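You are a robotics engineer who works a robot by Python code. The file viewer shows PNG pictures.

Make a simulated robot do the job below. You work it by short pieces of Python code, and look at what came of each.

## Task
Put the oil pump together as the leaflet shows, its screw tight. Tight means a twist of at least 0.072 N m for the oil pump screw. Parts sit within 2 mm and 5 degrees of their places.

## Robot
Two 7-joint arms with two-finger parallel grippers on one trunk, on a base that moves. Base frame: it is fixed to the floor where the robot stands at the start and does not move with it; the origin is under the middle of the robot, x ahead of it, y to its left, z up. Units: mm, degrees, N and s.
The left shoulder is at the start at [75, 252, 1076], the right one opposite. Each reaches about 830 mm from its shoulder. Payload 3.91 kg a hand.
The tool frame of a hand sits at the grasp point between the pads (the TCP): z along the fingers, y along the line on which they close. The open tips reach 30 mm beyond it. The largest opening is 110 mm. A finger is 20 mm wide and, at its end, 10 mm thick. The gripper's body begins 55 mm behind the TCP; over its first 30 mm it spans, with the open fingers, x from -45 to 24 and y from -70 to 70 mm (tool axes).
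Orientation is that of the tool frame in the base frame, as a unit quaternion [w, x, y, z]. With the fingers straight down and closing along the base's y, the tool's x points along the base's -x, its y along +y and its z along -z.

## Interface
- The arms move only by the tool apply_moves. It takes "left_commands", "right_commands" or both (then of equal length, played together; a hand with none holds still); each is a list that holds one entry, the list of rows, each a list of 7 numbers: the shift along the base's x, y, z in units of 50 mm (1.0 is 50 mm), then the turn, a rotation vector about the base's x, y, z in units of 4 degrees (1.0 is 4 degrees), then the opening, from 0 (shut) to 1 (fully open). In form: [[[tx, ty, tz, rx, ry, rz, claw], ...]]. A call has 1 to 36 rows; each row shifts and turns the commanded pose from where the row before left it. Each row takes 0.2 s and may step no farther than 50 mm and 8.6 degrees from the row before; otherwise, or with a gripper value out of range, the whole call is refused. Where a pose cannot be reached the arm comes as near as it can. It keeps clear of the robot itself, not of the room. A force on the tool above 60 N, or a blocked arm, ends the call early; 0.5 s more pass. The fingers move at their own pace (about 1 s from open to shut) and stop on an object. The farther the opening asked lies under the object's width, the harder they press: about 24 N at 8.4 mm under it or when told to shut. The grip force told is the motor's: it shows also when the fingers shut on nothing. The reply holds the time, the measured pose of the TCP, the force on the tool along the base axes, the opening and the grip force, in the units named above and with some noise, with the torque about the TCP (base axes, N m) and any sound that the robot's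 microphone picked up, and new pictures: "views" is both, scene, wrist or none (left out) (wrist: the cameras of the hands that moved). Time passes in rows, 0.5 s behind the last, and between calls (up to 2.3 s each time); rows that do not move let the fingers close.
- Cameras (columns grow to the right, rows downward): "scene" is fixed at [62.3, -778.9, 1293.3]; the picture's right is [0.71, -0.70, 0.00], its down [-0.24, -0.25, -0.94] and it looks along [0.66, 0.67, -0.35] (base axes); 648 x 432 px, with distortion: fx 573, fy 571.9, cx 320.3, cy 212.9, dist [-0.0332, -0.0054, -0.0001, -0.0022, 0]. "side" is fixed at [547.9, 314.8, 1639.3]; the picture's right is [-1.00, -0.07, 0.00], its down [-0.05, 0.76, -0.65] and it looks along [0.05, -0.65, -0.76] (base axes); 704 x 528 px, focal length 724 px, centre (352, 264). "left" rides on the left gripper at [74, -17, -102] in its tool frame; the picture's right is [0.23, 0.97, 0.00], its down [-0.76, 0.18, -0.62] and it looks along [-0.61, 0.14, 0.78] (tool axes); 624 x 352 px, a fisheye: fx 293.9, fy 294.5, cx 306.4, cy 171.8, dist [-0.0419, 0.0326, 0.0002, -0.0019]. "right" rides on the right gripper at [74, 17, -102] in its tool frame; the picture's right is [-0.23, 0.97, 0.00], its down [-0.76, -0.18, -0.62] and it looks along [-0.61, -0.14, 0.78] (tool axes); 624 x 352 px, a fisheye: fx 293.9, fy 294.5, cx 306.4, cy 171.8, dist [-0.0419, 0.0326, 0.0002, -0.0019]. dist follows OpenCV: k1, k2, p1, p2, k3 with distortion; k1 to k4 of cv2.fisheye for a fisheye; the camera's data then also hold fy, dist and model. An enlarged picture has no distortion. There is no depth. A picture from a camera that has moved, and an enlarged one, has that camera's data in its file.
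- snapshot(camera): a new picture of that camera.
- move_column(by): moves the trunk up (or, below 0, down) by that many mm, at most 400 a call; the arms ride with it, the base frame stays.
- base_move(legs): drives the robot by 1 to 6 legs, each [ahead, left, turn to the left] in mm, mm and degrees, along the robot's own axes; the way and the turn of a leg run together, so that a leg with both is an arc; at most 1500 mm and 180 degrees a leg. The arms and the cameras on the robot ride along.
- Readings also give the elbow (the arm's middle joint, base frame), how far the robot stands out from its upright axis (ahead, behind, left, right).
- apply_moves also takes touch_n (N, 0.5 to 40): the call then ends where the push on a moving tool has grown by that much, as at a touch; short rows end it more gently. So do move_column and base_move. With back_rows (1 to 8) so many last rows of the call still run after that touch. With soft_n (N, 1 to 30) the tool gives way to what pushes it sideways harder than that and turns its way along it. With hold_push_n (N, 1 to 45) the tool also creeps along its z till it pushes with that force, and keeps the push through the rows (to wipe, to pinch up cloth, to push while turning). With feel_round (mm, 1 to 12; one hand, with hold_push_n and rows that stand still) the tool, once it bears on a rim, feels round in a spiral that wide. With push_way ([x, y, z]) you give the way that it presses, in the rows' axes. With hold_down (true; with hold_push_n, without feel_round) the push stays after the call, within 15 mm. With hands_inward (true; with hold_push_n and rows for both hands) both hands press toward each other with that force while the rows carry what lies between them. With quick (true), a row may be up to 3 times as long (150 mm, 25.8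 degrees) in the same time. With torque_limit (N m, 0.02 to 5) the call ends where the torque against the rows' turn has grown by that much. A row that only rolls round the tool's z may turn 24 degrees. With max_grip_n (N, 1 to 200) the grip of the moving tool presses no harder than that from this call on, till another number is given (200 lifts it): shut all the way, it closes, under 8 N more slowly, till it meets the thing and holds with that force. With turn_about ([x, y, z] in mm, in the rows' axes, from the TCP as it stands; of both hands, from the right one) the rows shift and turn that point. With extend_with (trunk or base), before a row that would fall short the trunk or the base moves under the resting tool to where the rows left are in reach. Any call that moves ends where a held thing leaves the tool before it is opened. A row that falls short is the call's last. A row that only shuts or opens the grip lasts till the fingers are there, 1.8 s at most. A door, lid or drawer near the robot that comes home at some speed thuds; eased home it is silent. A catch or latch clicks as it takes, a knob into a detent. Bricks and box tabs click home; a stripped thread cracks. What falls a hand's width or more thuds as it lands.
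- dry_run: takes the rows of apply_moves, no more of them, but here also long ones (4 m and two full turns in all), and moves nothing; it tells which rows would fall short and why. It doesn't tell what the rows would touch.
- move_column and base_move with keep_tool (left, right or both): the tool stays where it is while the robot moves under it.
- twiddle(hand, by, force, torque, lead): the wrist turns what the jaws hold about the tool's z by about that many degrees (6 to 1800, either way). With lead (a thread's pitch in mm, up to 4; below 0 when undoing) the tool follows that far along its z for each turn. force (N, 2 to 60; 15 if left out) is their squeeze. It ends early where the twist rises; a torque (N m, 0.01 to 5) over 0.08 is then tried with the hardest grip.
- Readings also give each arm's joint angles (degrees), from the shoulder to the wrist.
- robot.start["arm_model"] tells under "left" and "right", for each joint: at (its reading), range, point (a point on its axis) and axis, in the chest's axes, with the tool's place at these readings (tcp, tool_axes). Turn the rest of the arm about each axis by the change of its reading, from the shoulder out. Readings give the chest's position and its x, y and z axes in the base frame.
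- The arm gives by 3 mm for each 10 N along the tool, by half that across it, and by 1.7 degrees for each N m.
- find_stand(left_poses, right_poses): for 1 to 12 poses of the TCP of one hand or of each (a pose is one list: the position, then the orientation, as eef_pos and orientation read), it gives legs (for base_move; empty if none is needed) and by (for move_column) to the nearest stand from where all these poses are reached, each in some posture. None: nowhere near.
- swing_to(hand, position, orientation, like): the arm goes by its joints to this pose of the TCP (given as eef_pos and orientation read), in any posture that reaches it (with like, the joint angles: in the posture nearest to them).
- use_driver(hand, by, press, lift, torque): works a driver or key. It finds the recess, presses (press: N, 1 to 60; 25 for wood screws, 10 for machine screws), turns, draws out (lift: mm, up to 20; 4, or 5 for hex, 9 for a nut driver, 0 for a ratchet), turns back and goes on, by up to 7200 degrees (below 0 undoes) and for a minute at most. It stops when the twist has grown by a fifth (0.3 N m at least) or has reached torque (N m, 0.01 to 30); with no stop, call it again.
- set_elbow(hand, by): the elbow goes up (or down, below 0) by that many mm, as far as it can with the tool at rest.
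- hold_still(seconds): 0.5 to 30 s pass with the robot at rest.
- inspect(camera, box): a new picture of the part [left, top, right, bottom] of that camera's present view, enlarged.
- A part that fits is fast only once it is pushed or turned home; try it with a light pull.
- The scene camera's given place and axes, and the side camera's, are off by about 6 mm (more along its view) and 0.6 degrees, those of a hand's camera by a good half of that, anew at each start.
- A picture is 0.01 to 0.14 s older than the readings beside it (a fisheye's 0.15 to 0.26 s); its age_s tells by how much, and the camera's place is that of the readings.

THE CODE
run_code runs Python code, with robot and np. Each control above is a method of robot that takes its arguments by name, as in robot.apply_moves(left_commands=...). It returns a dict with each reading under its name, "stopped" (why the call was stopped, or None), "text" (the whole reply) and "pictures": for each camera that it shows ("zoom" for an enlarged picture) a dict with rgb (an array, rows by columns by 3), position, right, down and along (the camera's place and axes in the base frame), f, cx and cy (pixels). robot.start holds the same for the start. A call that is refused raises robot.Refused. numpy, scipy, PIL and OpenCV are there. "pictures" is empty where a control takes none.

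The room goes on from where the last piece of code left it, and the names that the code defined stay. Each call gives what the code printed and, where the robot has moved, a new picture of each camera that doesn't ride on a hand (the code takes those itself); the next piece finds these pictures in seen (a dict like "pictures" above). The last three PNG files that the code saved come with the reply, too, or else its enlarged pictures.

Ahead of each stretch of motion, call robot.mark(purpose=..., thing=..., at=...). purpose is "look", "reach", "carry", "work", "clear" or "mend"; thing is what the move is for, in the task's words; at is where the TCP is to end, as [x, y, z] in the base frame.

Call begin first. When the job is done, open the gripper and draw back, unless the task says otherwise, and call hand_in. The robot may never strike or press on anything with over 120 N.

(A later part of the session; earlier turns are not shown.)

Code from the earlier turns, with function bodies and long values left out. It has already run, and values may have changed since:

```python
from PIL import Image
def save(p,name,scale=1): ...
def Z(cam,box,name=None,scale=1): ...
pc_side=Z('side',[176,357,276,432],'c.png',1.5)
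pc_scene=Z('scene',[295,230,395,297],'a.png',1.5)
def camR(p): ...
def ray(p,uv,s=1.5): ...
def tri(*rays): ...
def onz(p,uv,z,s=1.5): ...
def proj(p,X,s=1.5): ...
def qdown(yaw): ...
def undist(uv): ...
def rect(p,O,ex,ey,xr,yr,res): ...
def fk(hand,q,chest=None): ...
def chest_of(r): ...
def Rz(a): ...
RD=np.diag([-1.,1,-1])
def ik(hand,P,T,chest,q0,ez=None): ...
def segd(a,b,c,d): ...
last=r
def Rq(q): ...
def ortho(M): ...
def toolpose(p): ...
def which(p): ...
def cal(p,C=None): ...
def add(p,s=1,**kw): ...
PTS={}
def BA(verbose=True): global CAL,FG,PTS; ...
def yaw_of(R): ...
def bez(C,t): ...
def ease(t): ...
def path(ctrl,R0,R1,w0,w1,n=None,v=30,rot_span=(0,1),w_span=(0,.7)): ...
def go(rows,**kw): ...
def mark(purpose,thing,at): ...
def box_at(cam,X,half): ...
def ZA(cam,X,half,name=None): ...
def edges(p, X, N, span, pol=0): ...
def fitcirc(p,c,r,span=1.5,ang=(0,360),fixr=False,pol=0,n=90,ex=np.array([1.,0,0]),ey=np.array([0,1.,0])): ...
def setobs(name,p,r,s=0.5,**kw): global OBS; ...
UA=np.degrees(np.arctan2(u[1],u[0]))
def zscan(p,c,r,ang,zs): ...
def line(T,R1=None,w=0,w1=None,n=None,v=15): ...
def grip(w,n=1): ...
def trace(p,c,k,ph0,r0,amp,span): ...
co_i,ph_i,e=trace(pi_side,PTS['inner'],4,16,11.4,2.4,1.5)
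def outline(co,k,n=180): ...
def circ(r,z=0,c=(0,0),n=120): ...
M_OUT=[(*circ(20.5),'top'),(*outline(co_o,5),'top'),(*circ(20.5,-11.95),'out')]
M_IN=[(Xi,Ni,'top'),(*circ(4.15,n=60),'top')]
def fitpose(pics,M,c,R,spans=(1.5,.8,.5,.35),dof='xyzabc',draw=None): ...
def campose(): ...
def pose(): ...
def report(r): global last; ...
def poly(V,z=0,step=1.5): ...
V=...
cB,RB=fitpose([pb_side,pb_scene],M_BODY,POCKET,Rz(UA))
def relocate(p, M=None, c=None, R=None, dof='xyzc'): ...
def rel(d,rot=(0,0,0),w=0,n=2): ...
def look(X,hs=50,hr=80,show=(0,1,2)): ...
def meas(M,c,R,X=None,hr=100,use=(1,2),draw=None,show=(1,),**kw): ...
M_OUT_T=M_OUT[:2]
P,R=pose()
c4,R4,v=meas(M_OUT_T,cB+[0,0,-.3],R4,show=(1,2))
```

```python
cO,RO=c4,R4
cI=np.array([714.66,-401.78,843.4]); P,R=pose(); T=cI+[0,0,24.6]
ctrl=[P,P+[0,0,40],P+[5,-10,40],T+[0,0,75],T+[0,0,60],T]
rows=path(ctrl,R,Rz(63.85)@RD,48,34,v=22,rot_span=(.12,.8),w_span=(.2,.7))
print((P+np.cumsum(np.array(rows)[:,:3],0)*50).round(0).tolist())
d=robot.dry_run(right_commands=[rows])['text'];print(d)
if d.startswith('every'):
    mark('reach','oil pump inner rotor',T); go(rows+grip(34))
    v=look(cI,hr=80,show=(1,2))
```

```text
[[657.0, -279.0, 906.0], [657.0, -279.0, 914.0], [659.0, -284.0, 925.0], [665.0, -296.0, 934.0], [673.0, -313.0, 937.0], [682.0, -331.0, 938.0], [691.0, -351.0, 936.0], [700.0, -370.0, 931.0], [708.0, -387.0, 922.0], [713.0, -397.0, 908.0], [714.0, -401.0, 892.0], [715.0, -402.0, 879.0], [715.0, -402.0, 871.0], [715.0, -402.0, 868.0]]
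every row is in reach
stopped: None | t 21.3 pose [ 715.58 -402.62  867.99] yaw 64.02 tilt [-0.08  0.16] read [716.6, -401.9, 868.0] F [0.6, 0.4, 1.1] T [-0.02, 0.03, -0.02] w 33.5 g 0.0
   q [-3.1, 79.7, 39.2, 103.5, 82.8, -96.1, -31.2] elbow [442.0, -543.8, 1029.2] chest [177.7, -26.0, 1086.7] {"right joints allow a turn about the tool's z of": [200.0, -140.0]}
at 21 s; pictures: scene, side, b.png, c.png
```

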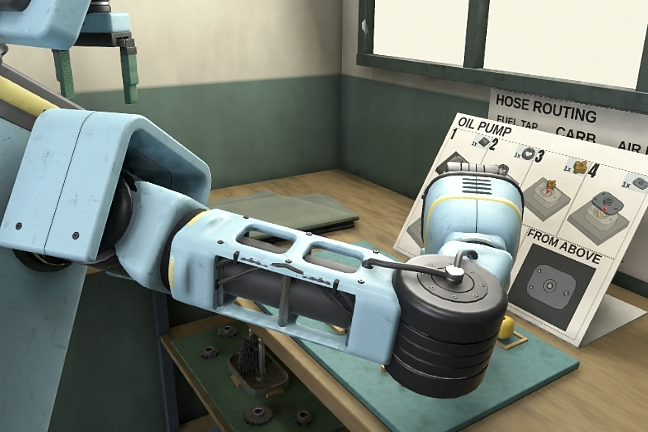

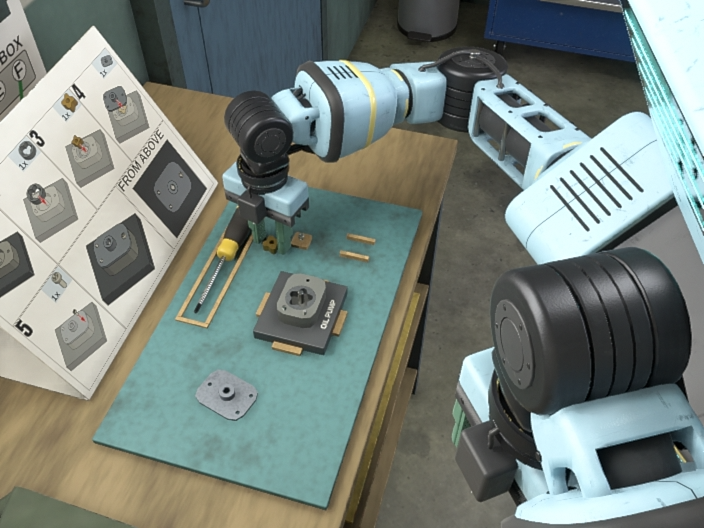

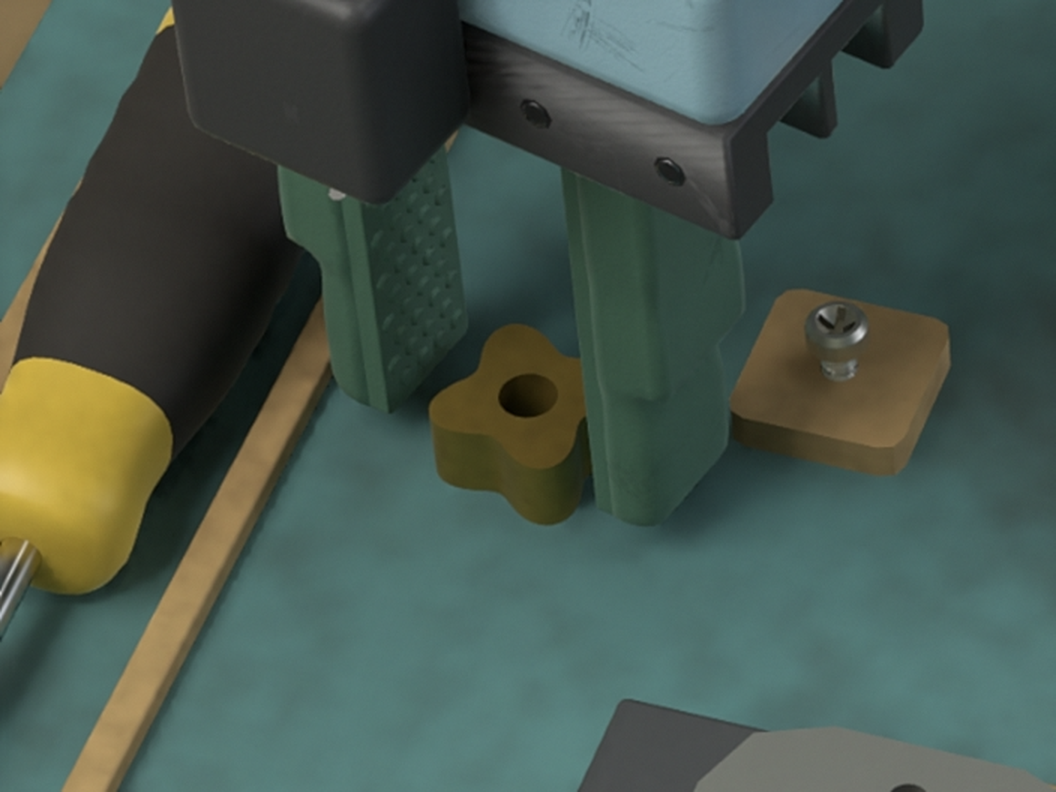

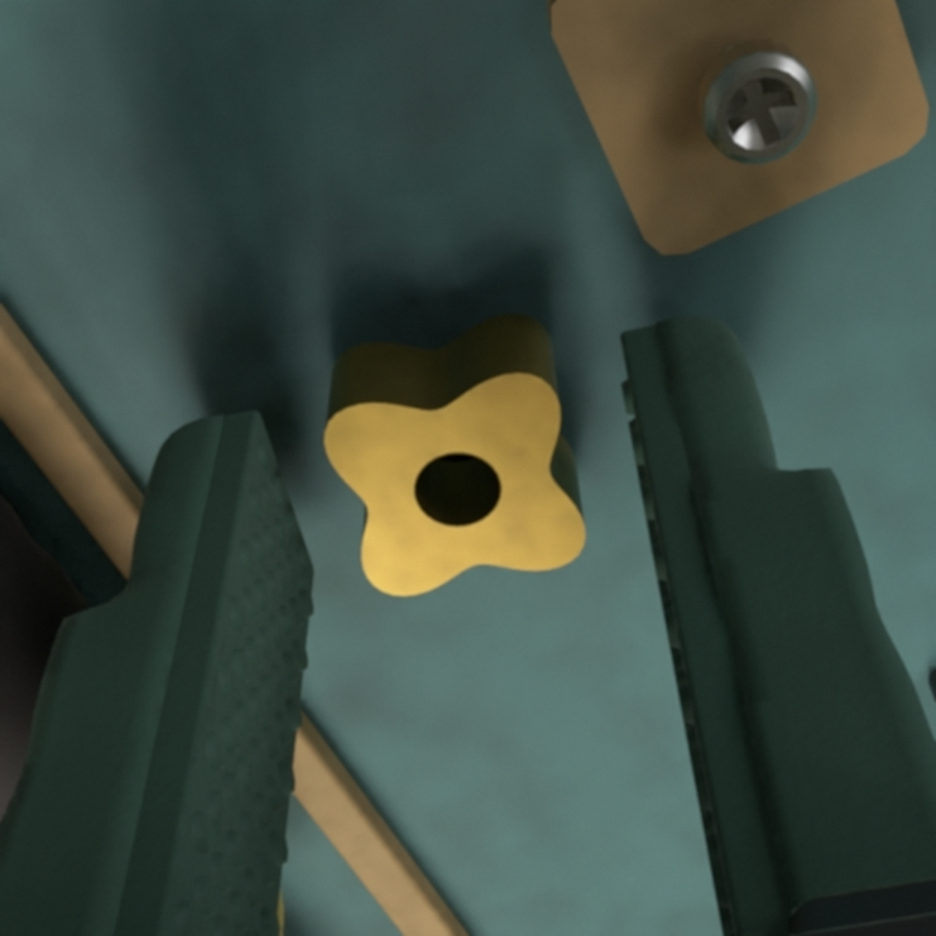

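```python
vs_close=ZA('right',PTS['screw'],60)
go(grip(0,3))
v=look(cI,hr=80,show=())
cg,Rig=fitpose(v[1:2],M_IN,cI+[.7,-.4,0],Rz(18.85),dof='xyc')
Pg,Rg=pose(); print(Rg.T@(cg-Pg))
assert 20<last['right_width']<25
SH=cB+RB@[2.5,0,0]
ang=lambda R:np.degrees(np.arctan2(R[1,0],R[0,0]))
dR=Rz(UA+180-ang(Rig))
T=SH+[0,0,8.6+3+12]+dR@(Pg-cg)
ctrl=[Pg,Pg+[0,0,70],Pg+[0,0,100],T+[0,0,35],T+[0,0,35],T]
rows=path(ctrl,Rg,dR@Rg,0,0,v=20,rot_span=(.1,.9))
print((Pg+np.cumsum(np.array(rows)[:,:3],0)*50).round(0).tolist())
d=robot.dry_run(right_commands=[rows])['text'];print(d)
if d.startswith('every'):
    mark('carry','oil pump inner rotor',T-[0,0,18]); go(rows+grip(0,1))
    Xi,Ni=outline(co_i,4); M_IN2=M_IN+[(Xi-[0,0,11.9],Ni,'out')]
    c5,R5,v=meas(M_IN2,SH+[0,0,23.6],Rz(UA),X=cB+[0,0,12],show=(1,2)); print('off',c5-12*R5[:,2]-SH)
```

```text
stopped: None | t 22.5 pose [ 714.58 -401.93  867.57] yaw 64.03 tilt [-0.04  0.16] read [715.2, -402.0, 867.9] F [-0.1, 0.7, 1.1] T [0.01, 0.03, 0.0] w 21.5 g 23.7
   q [-3.1, 79.6, 39.3, 103.8, 82.8, -96.1, -31.1] elbow [442.2, -543.3, 1028.3] chest [177.7, -25.9, 1086.7] {'right_mean force': [0.25, 0.06, 0.46], "right joints allow a turn about the tool's z of": [200.0, -140.0]}
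fit ['side'] [ 714.38 -401.71  843.4 ] ang 19.00 tilt [0. 0.] inl 136/151
[-0.06  0.23 24.17]
[[715.0, -402.0, 870.0], [715.0, -402.0, 877.0], [714.0, -402.0, 887.0], [714.0, -401.0, 901.0], [712.0, -397.0, 916.0], [708.0, -389.0, 931.0], [701.0, -375.0, 943.0], [693.0, -358.0, 949.0], [685.0, -341.0, 952.0], [676.0, -324.0, 953.0], [668.0, -308.0, 951.0], [662.0, -294.0, 947.0], [657.0, -284.0, 939.0], [656.0, -282.0, 929.0], [656.0, -282.0, 922.0], [656.0, -282.0, 920.0]]
every row is in reach
stopped: None | t 26.0 pose [ 656.02 -281.37  920.04] yaw 123.00 tilt [-0.3  -0.13] read [656.3, -281.3, 919.7] F [0.5, 0.5, -0.9] T [-0.03, -0.01, -0.07] w 21.5 g 24.4
   q [-0.8, 91.0, 38.1, 122.9, 94.1, -94.8, -63.5] elbow [474.6, -530.5, 1083.9] chest [177.7, -26.0, 1086.7] {"right joints allow a turn about the tool's z of": [230.0, -100.0]}
fit ['right'] [ 656.74 -279.79  872.25] ang -102.29 tilt [-0.04 -0.05] inl 139/139
fit ['side', 'right'] [ 655.12 -280.83  896.58] ang -102.08 tilt [ 0.22 -0.06] inl 203/298
off [-0.4   0.91 12.61]
at 26 s; pictures: scene, side, b.png, c.png
```

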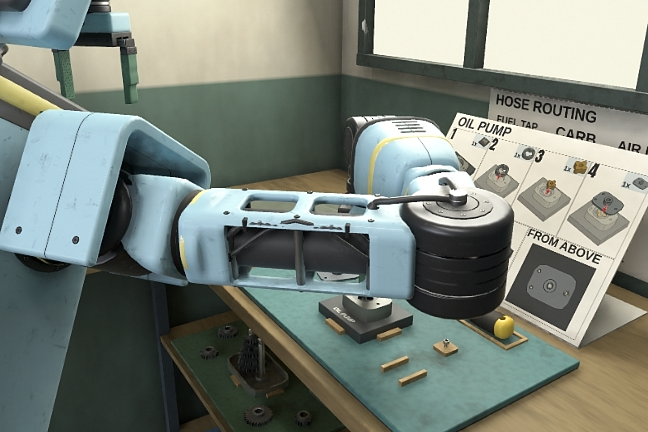

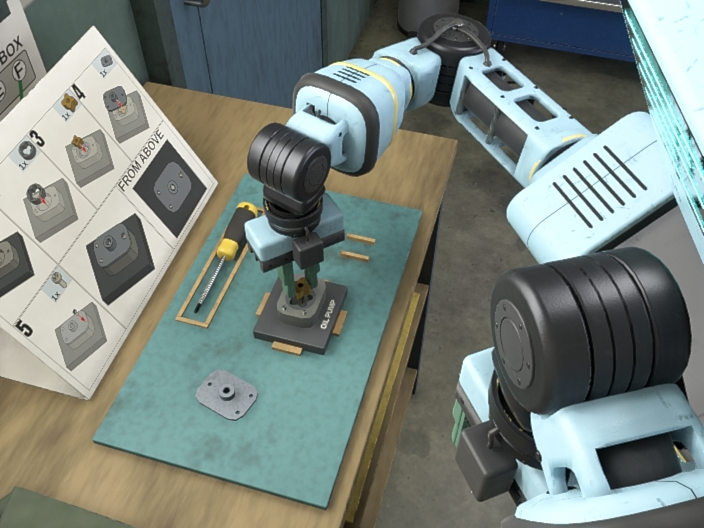

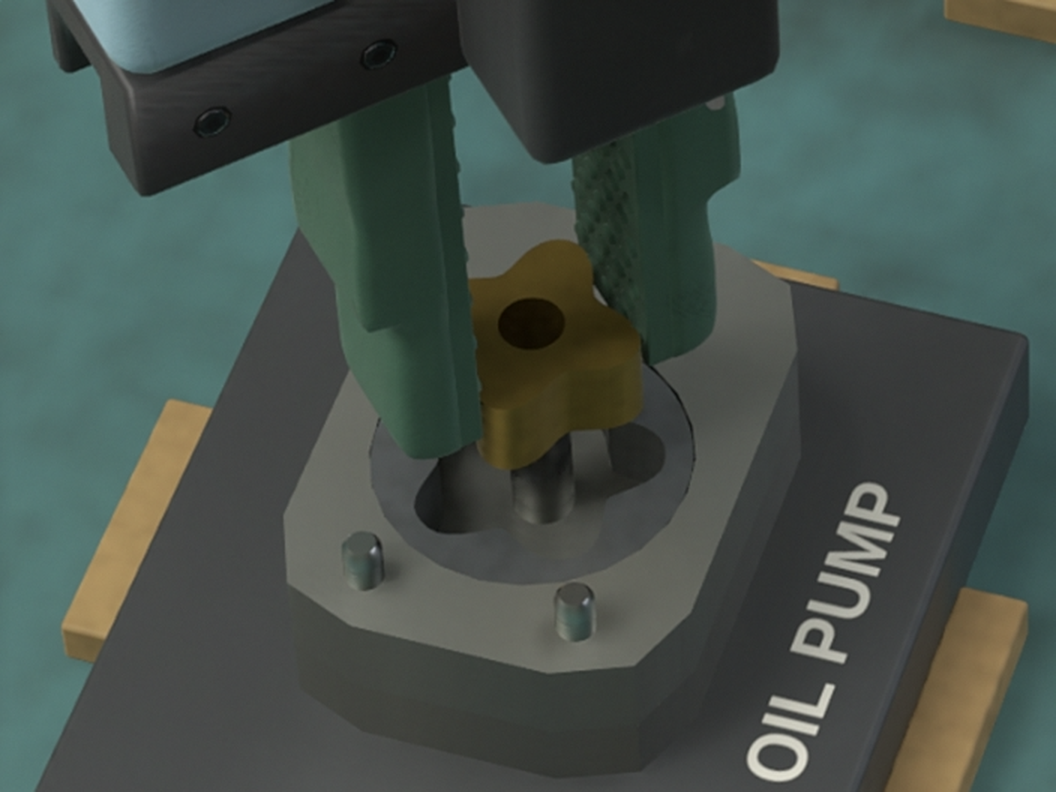

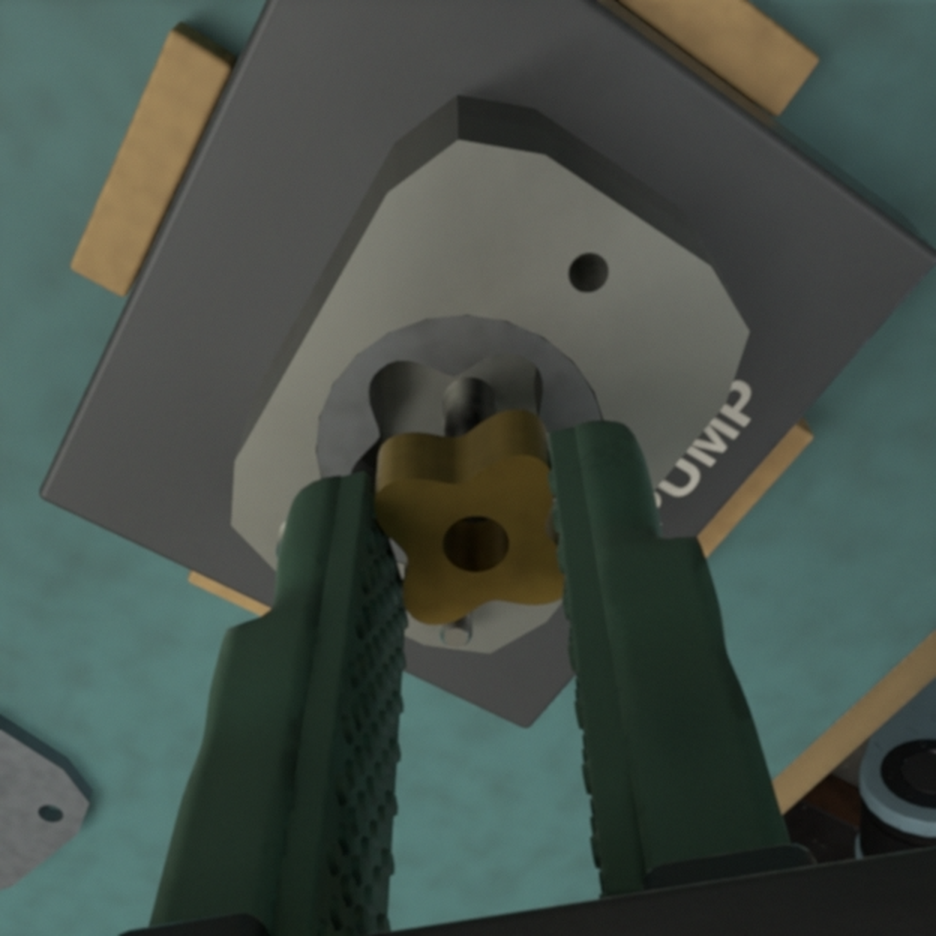

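```python
go(rel([.4,-.9,-2.6],n=2)+rel([0,0,-4],n=3)+rel([0,0,-4.5],n=2)+rel([0,0,-6.5],n=5)+grip(0,2),touch_n=6)
P,R=pose()
c5,R5,v=meas(M_IN,np.r_[SH[:2],P[2]-23.8],R5,show=(1,2)); print('off',c5-12*R5[:,2]-SH)
```

```text
stopped: stopped in row 7 (right hand): the force on the tool changed by as much as was asked; the commanded pose now lies on the row's line, as far along as the tool got | t 28.0 pose [ 655.31 -282.18  914.4 ] yaw 123.02 tilt [-0.28  0.39] read [656.5, -281.8, 914.2] F [0.2, 4.5, -0.5] T [0.13, -0.05, -0.01] w 21.5 g 24.1
   q [-0.9, 89.9, 37.6, 123.0, 93.3, -94.3, -64.1] elbow [474.6, -531.4, 1077.9] chest [175.5, -25.6, 1087.3] {"right joints allow a turn about the tool's z of": [230.0, -100.0], 'stopped in row 7 (right hand)': "the force on the tool changed by as much as was asked; the commanded pose now lies on the row's line, as far along as the tool got"}
fit ['right'] [ 656.3  -278.96  874.14] ang -102.26 tilt [-0.04 -0.05] inl 145/152
fit ['side', 'right'] [ 655.42 -282.22  889.63] ang -101.95 tilt [-0.28 -0.44] inl 301/343
off [ 0.01 -0.4   5.66]
at 28 s; pictures: scene, side, b.png, c.png
```

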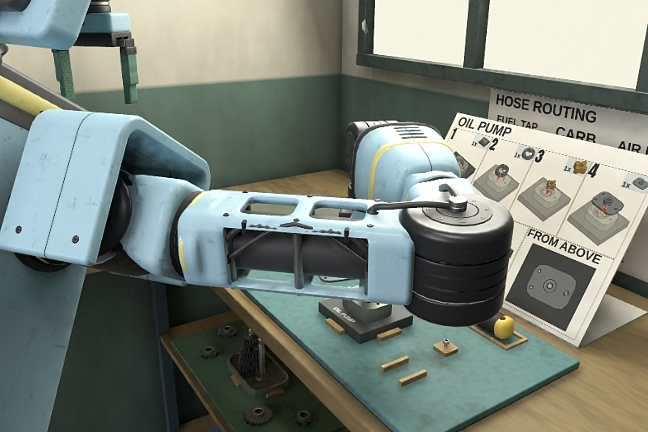

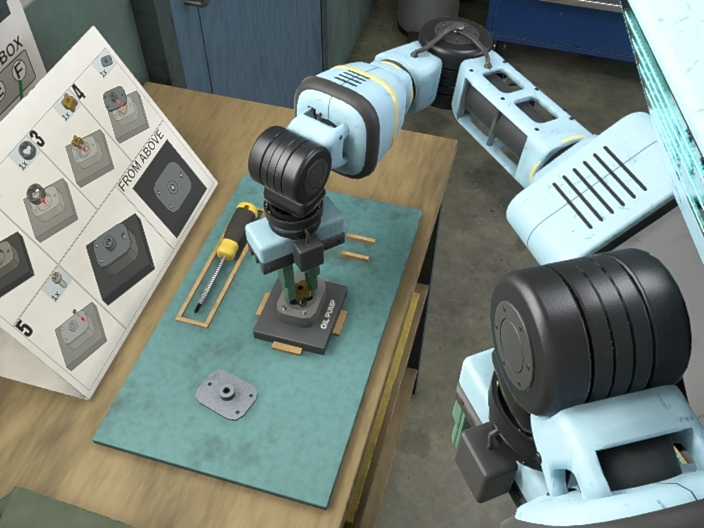

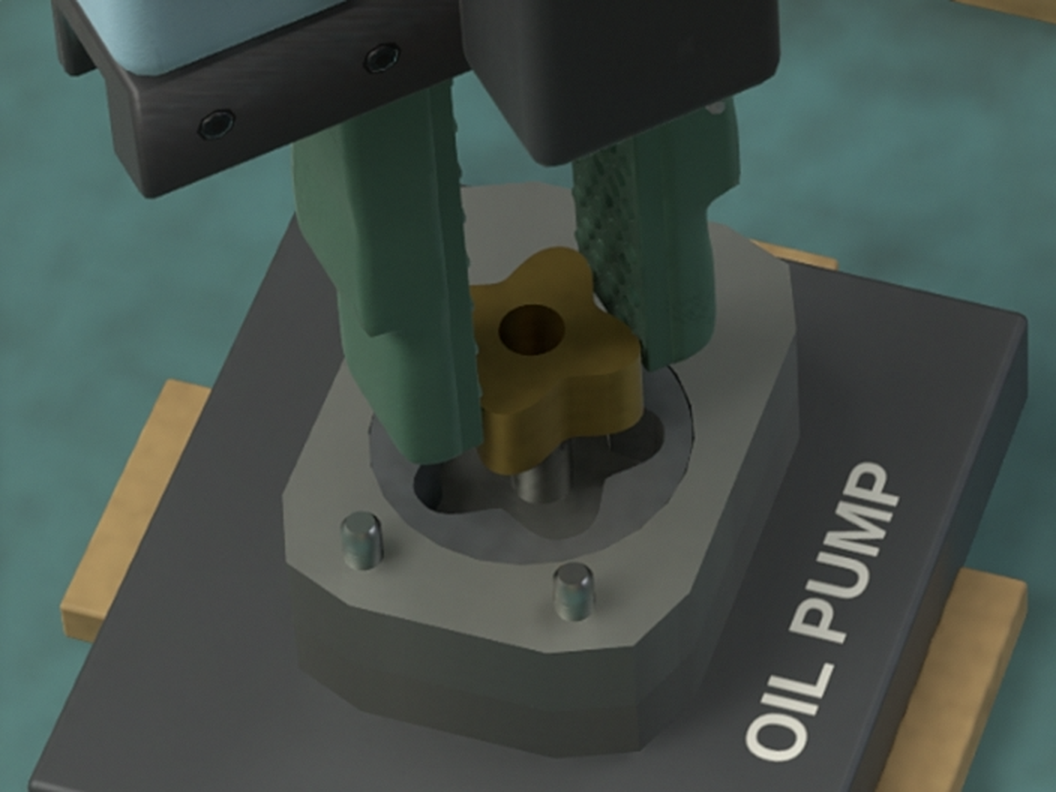

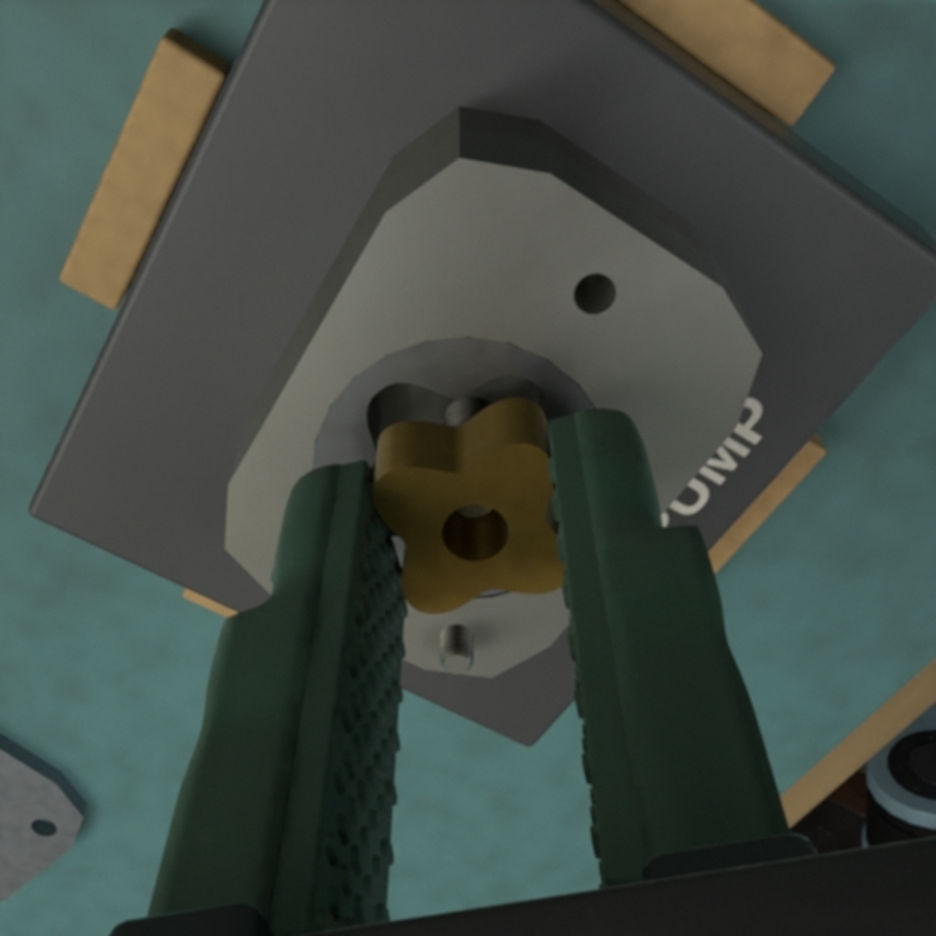

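```python
go(rel([.05,.9,-1.2],n=1)+rel([0,0,-3.8],n=2)+rel([0,0,-5.6],n=5)+grip(0,2),touch_n=8)
P,R=pose()
c5,R5,v=meas(M_IN,np.r_[SH[:2],P[2]-24.3],R5,show=(1,2)); print('off',c5-12*R5[:,2]-SH)
```

```text
stopped: None | t 30.1 pose [ 655.45 -282.25  903.73] yaw 123.01 tilt [-0.24  0.05] read [657.5, -281.7, 903.0] F [0.2, 0.6, 0.1] T [0.05, 0.03, 0.0] w 21.5 g 24.2
   q [-1.8, 90.2, 36.5, 123.2, 92.2, -92.7, -63.8] elbow [474.1, -531.5, 1076.6] chest [175.4, -26.0, 1087.3] {'right_mean force': [0.12, 0.44, -0.03], "right joints allow a turn about the tool's z of": [230.0, -100.0]}
fit ['right'] [ 655.8  -280.25  873.39] ang -102.28 tilt [-0.04 -0.05] inl 149/172
fit ['side', 'right'] [ 655.25 -282.03  879.44] ang -101.87 tilt [-0.14 -0.16] inl 288/353
off [-0.18 -0.26 -4.53]
at 30 s; pictures: scene, side, b.png, c.png
```

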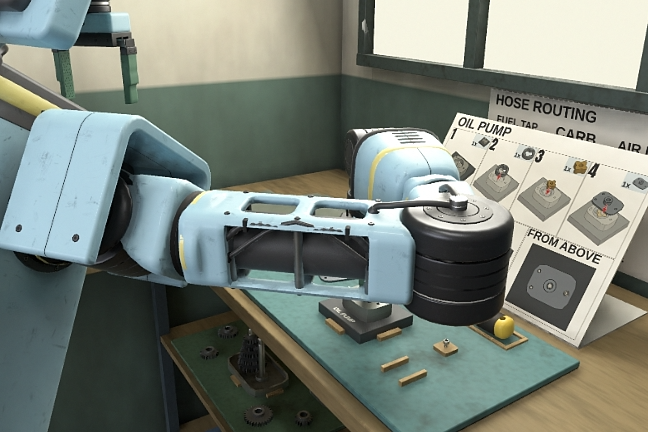

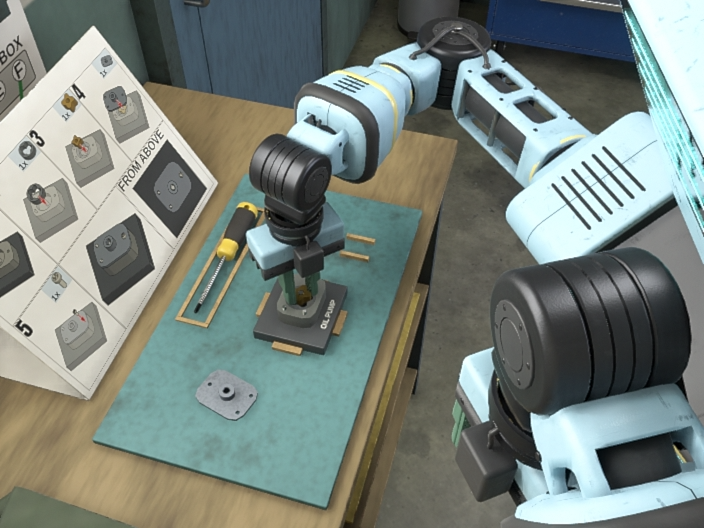

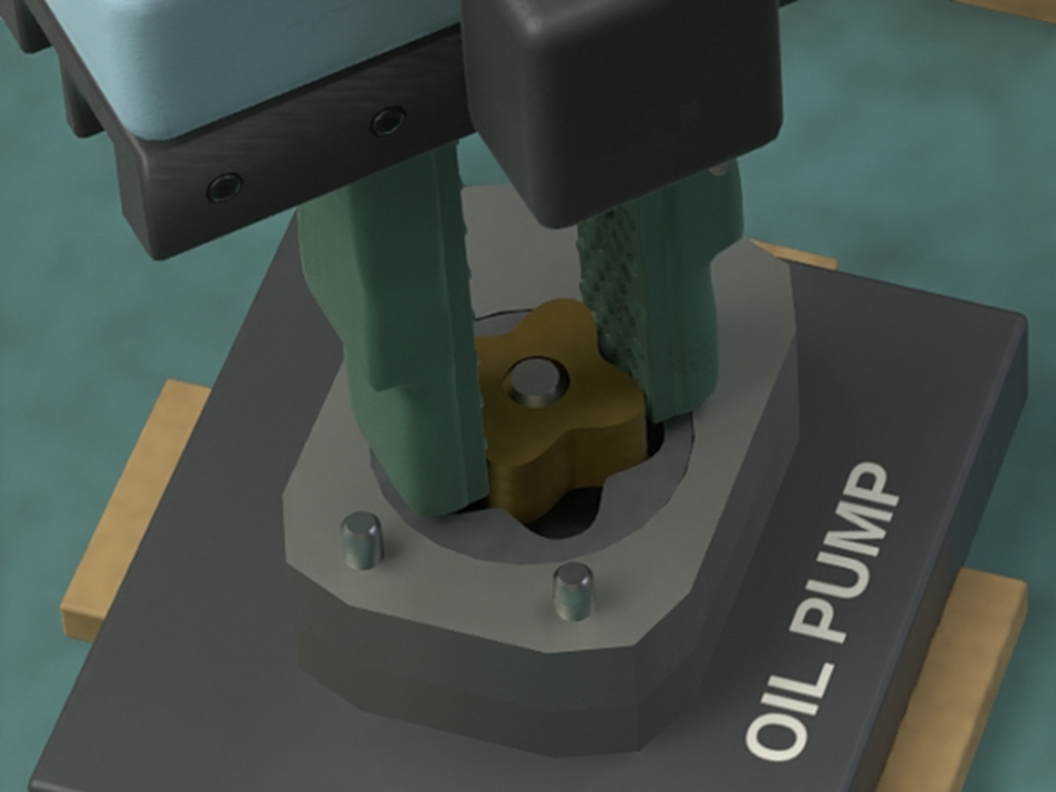

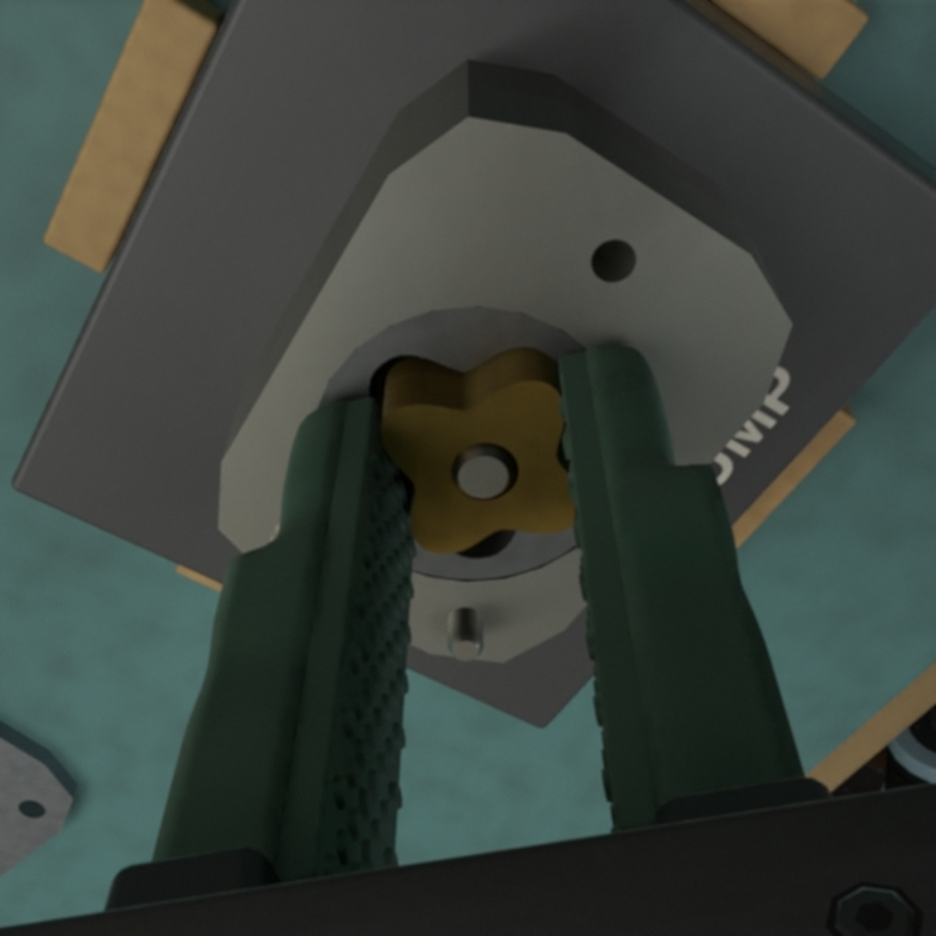

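```python
P,R=pose(); mark('clear','oil pump inner rotor',P)
go(grip(26.5,3))
c5,R5,v=meas(M_IN,SH+[0,0,-.4],R5,show=(1,2)); print('off',c5-SH)
fitpose(v[1:],M_OUT_T,cO,RO,spans=(.6,.4))
# cover model, from the start pictures
uC=PTS['cov_h']-(PTS['cov_d1']+PTS['cov_d2'])/2; aC=np.degrees(np.arctan2(uC[1],uC[0]))
cC=PTS['cov_h']-Rz(aC)@[31,0,0]; cC[2]=835.7
for n_ in('cov_h','cov_d1','cov_d2','cov_boss'): print(n_,Rz(-aC)@(PTS[n_]-cC))
for n_ in('hole','dowelA_top','dowelB_top','shaft_top'): print(n_,RB.T@(PTS[n_]-cB))
Image.fromarray(rect(cal(pc_side),cC,Rz(aC)[:,0],Rz(aC)[:,1],(-40,45),(-32,32),0.08)).save('a.png')
```

```text
stopped: None | t 31.1 pose [ 655.23 -282.48  903.99] yaw 123.00 tilt [-0.23  0.06] read [657.2, -281.9, 903.2] F [-0.3, 0.5, 0.1] T [0.0, 0.0, -0.01] w 26.5 g 0.0
   q [-1.7, 90.1, 36.5, 123.2, 92.2, -92.8, -63.8] elbow [473.9, -533.7, 1077.4] chest [175.4, -26.1, 1087.3] {'right_mean force': [-0.08, -0.43, -0.04], "right joints allow a turn about the tool's z of": [230.0, -100.0]}
fit ['right'] [ 655.69 -280.29  873.54] ang -102.26 tilt [-0.04 -0.05] inl 149/170
fit ['side', 'right'] [ 655.39 -281.81  871.59] ang -101.92 tilt [0.26 0.06] inl 318/390
off [-0.08 -0.08 -0.38]
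fit ['side', 'right'] [ 656.08 -279.26  871.6 ] ang -102.04 tilt [-0.5  0.2] inl 249/368
cov_h [31.    0.   -0.08]
cov_d1 [-23.96 -13.99   0.03]
cov_d2 [-24.    13.99   0.06]
cov_boss [ 2.64 -0.08 10.19]
hole [31.01  0.01 -0.  ]
dowelA_top [-23.9   13.94   6.55]
dowelB_top [-24.03 -13.99   6.57]
shaft_top [ 2.55 -0.07  8.57]
at 31 s; pictures: scene, side, b.png, c.png, a.png
```

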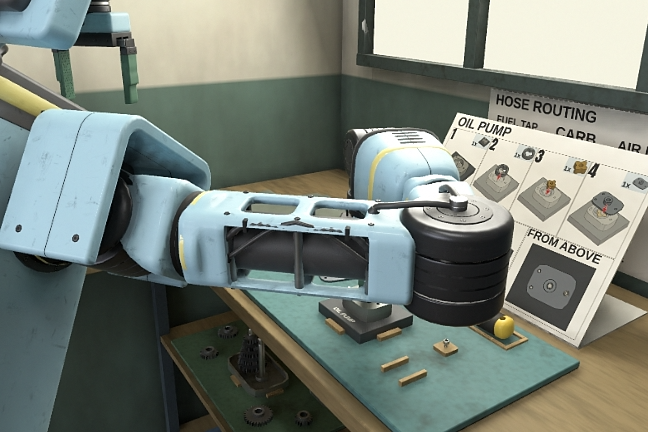

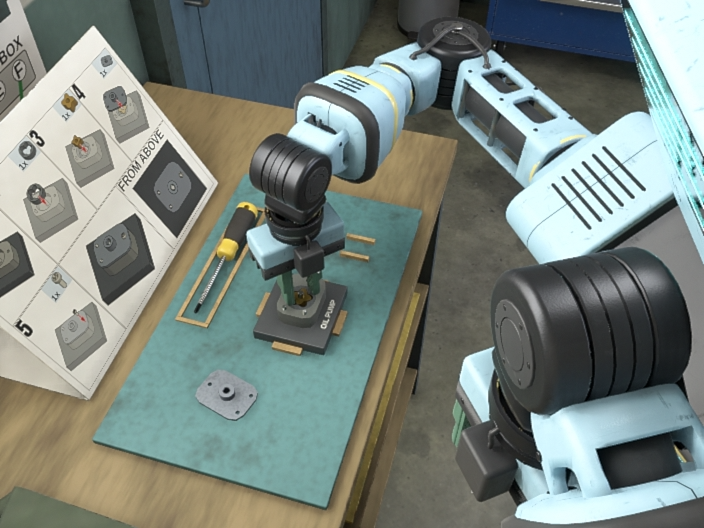

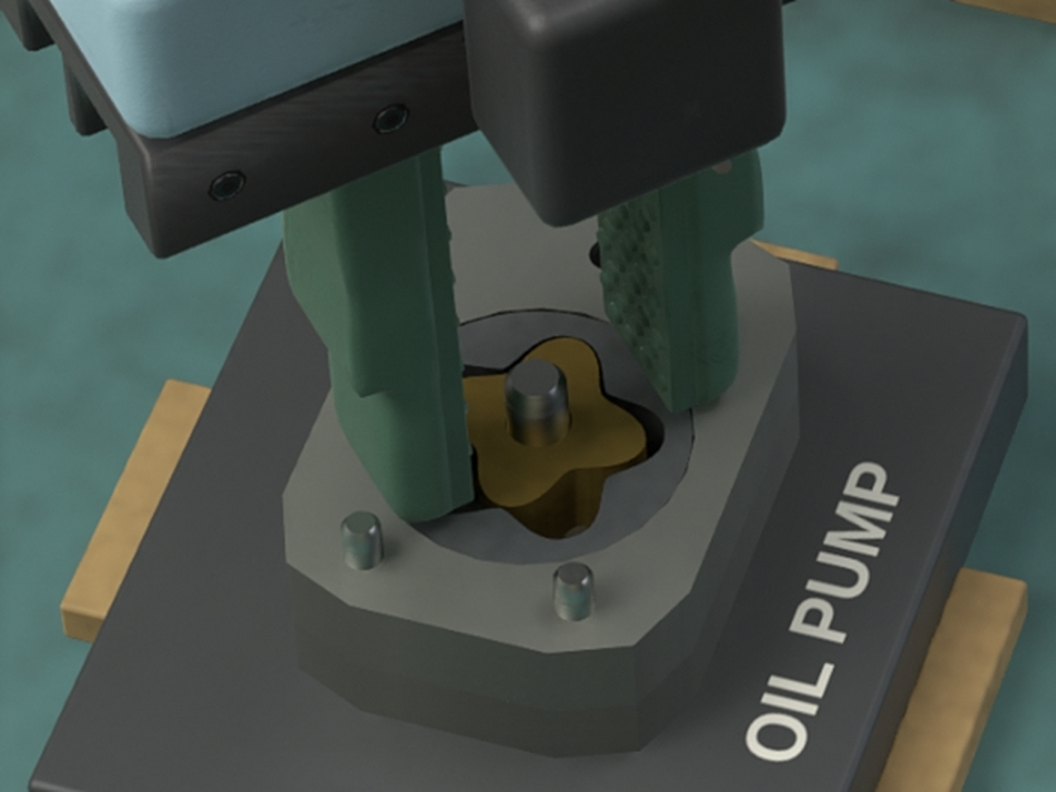

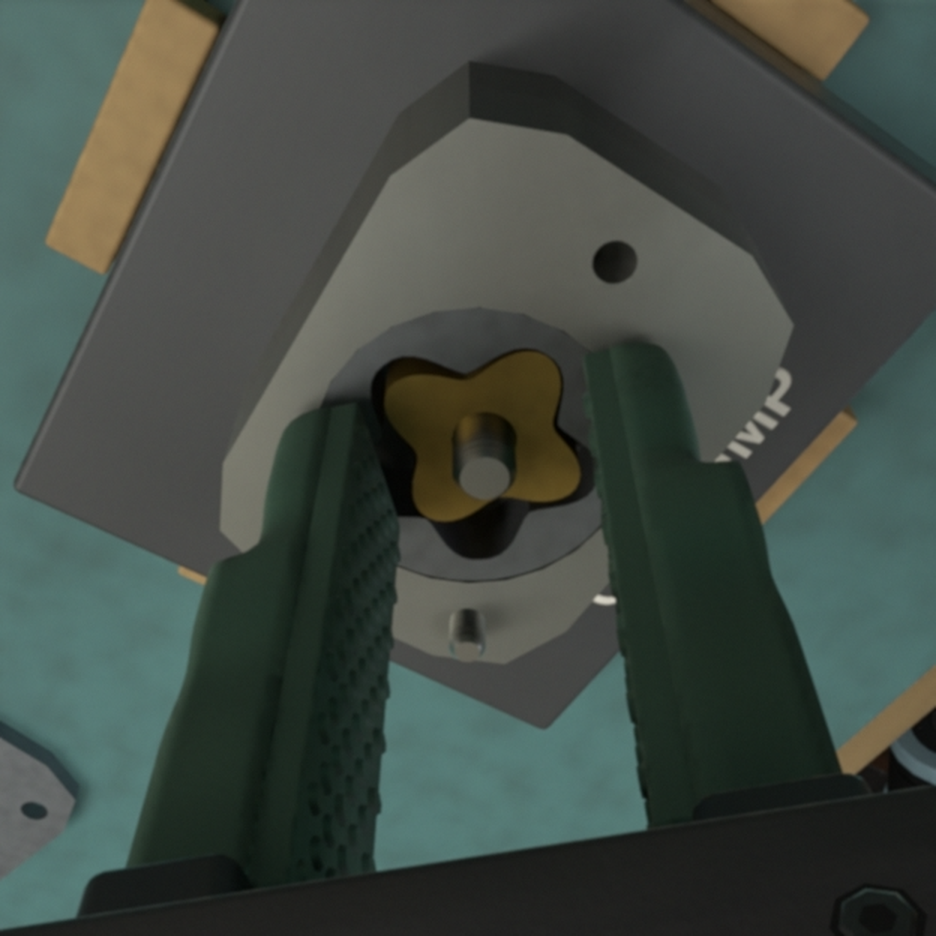

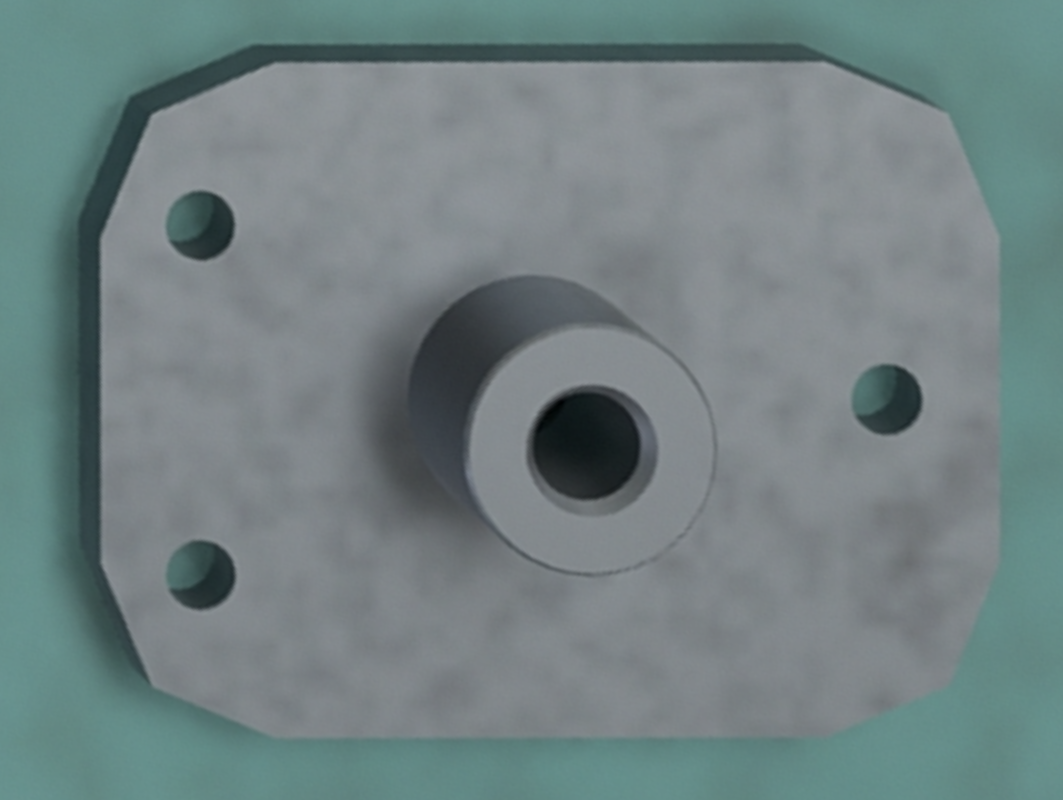

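```python
Xp,Np=poly(V)
M_COV=[(Xp,Np,'top'),(Xp-[0,0,4],Np,'out'),(*circ(2.8,0,(31,0),24),'top'),(*circ(2.75,0,(-24,14),24),'top'),(*circ(2.75,0,(-24,-14),24),'top')]
cC,RC=fitpose([pc_side,pc_scene],M_COV,cC,Rz(aC))
P,R=pose(); T=cC+RC@[2.5,0,0]+[0,0,32.2]
ctrl=[P,P+[0,0,45],P+[0,0,45],T+[0,0,75],T+[0,0,60],T]
rows=path(ctrl,R,Rz(ang(RC)+180)@RD,26.5,34,v=22,rot_span=(.15,.85),w_span=(.2,.5))
print((P+np.cumsum(np.array(rows)[:,:3],0)*50).round(0).tolist())
d=robot.dry_run(right_commands=[rows])['text'];print(d)
if d.startswith('every'):
    mark('reach','oil pump cover',T); go(rows+grip(34))
    v=look(cC+[0,0,5],hr=100,show=(1,2))
```

```text
fit ['side', 'scene'] [ 732.52 -144.83  835.65] ang -27.29 tilt [ 0.08 -0.09] inl 421/421
[[655.0, -282.0, 907.0], [655.0, -282.0, 914.0], [656.0, -281.0, 925.0], [661.0, -272.0, 935.0], [669.0, -258.0, 940.0], [679.0, -242.0, 942.0], [689.0, -224.0, 941.0], [700.0, -206.0, 939.0], [710.0, -188.0, 934.0], [720.0, -171.0, 927.0], [728.0, -157.0, 917.0], [733.0, -149.0, 903.0], [734.0, -147.0, 889.0], [735.0, -146.0, 878.0], [735.0, -146.0, 870.0], [735.0, -146.0, 868.0]]
every row is in reach
stopped: None | t 34.6 pose [ 734.13 -146.91  867.2 ] yaw 152.44 tilt [ 0.05 -0.12] read [735.7, -147.5, 866.7] F [0.4, 0.4, 0.7] T [-0.03, 0.01, 0.01] w 34.7 g 0.1
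   q [-25.6, 126.7, 41.6, 103.3, 105.0, -66.3, -88.0] elbow [586.4, -389.1, 1173.5] chest [175.4, -26.1, 1087.3] {"right joints allow a turn about the tool's z of": [270.0, -80.0]}
at 35 s; pictures: scene, side, b.png, c.png
```

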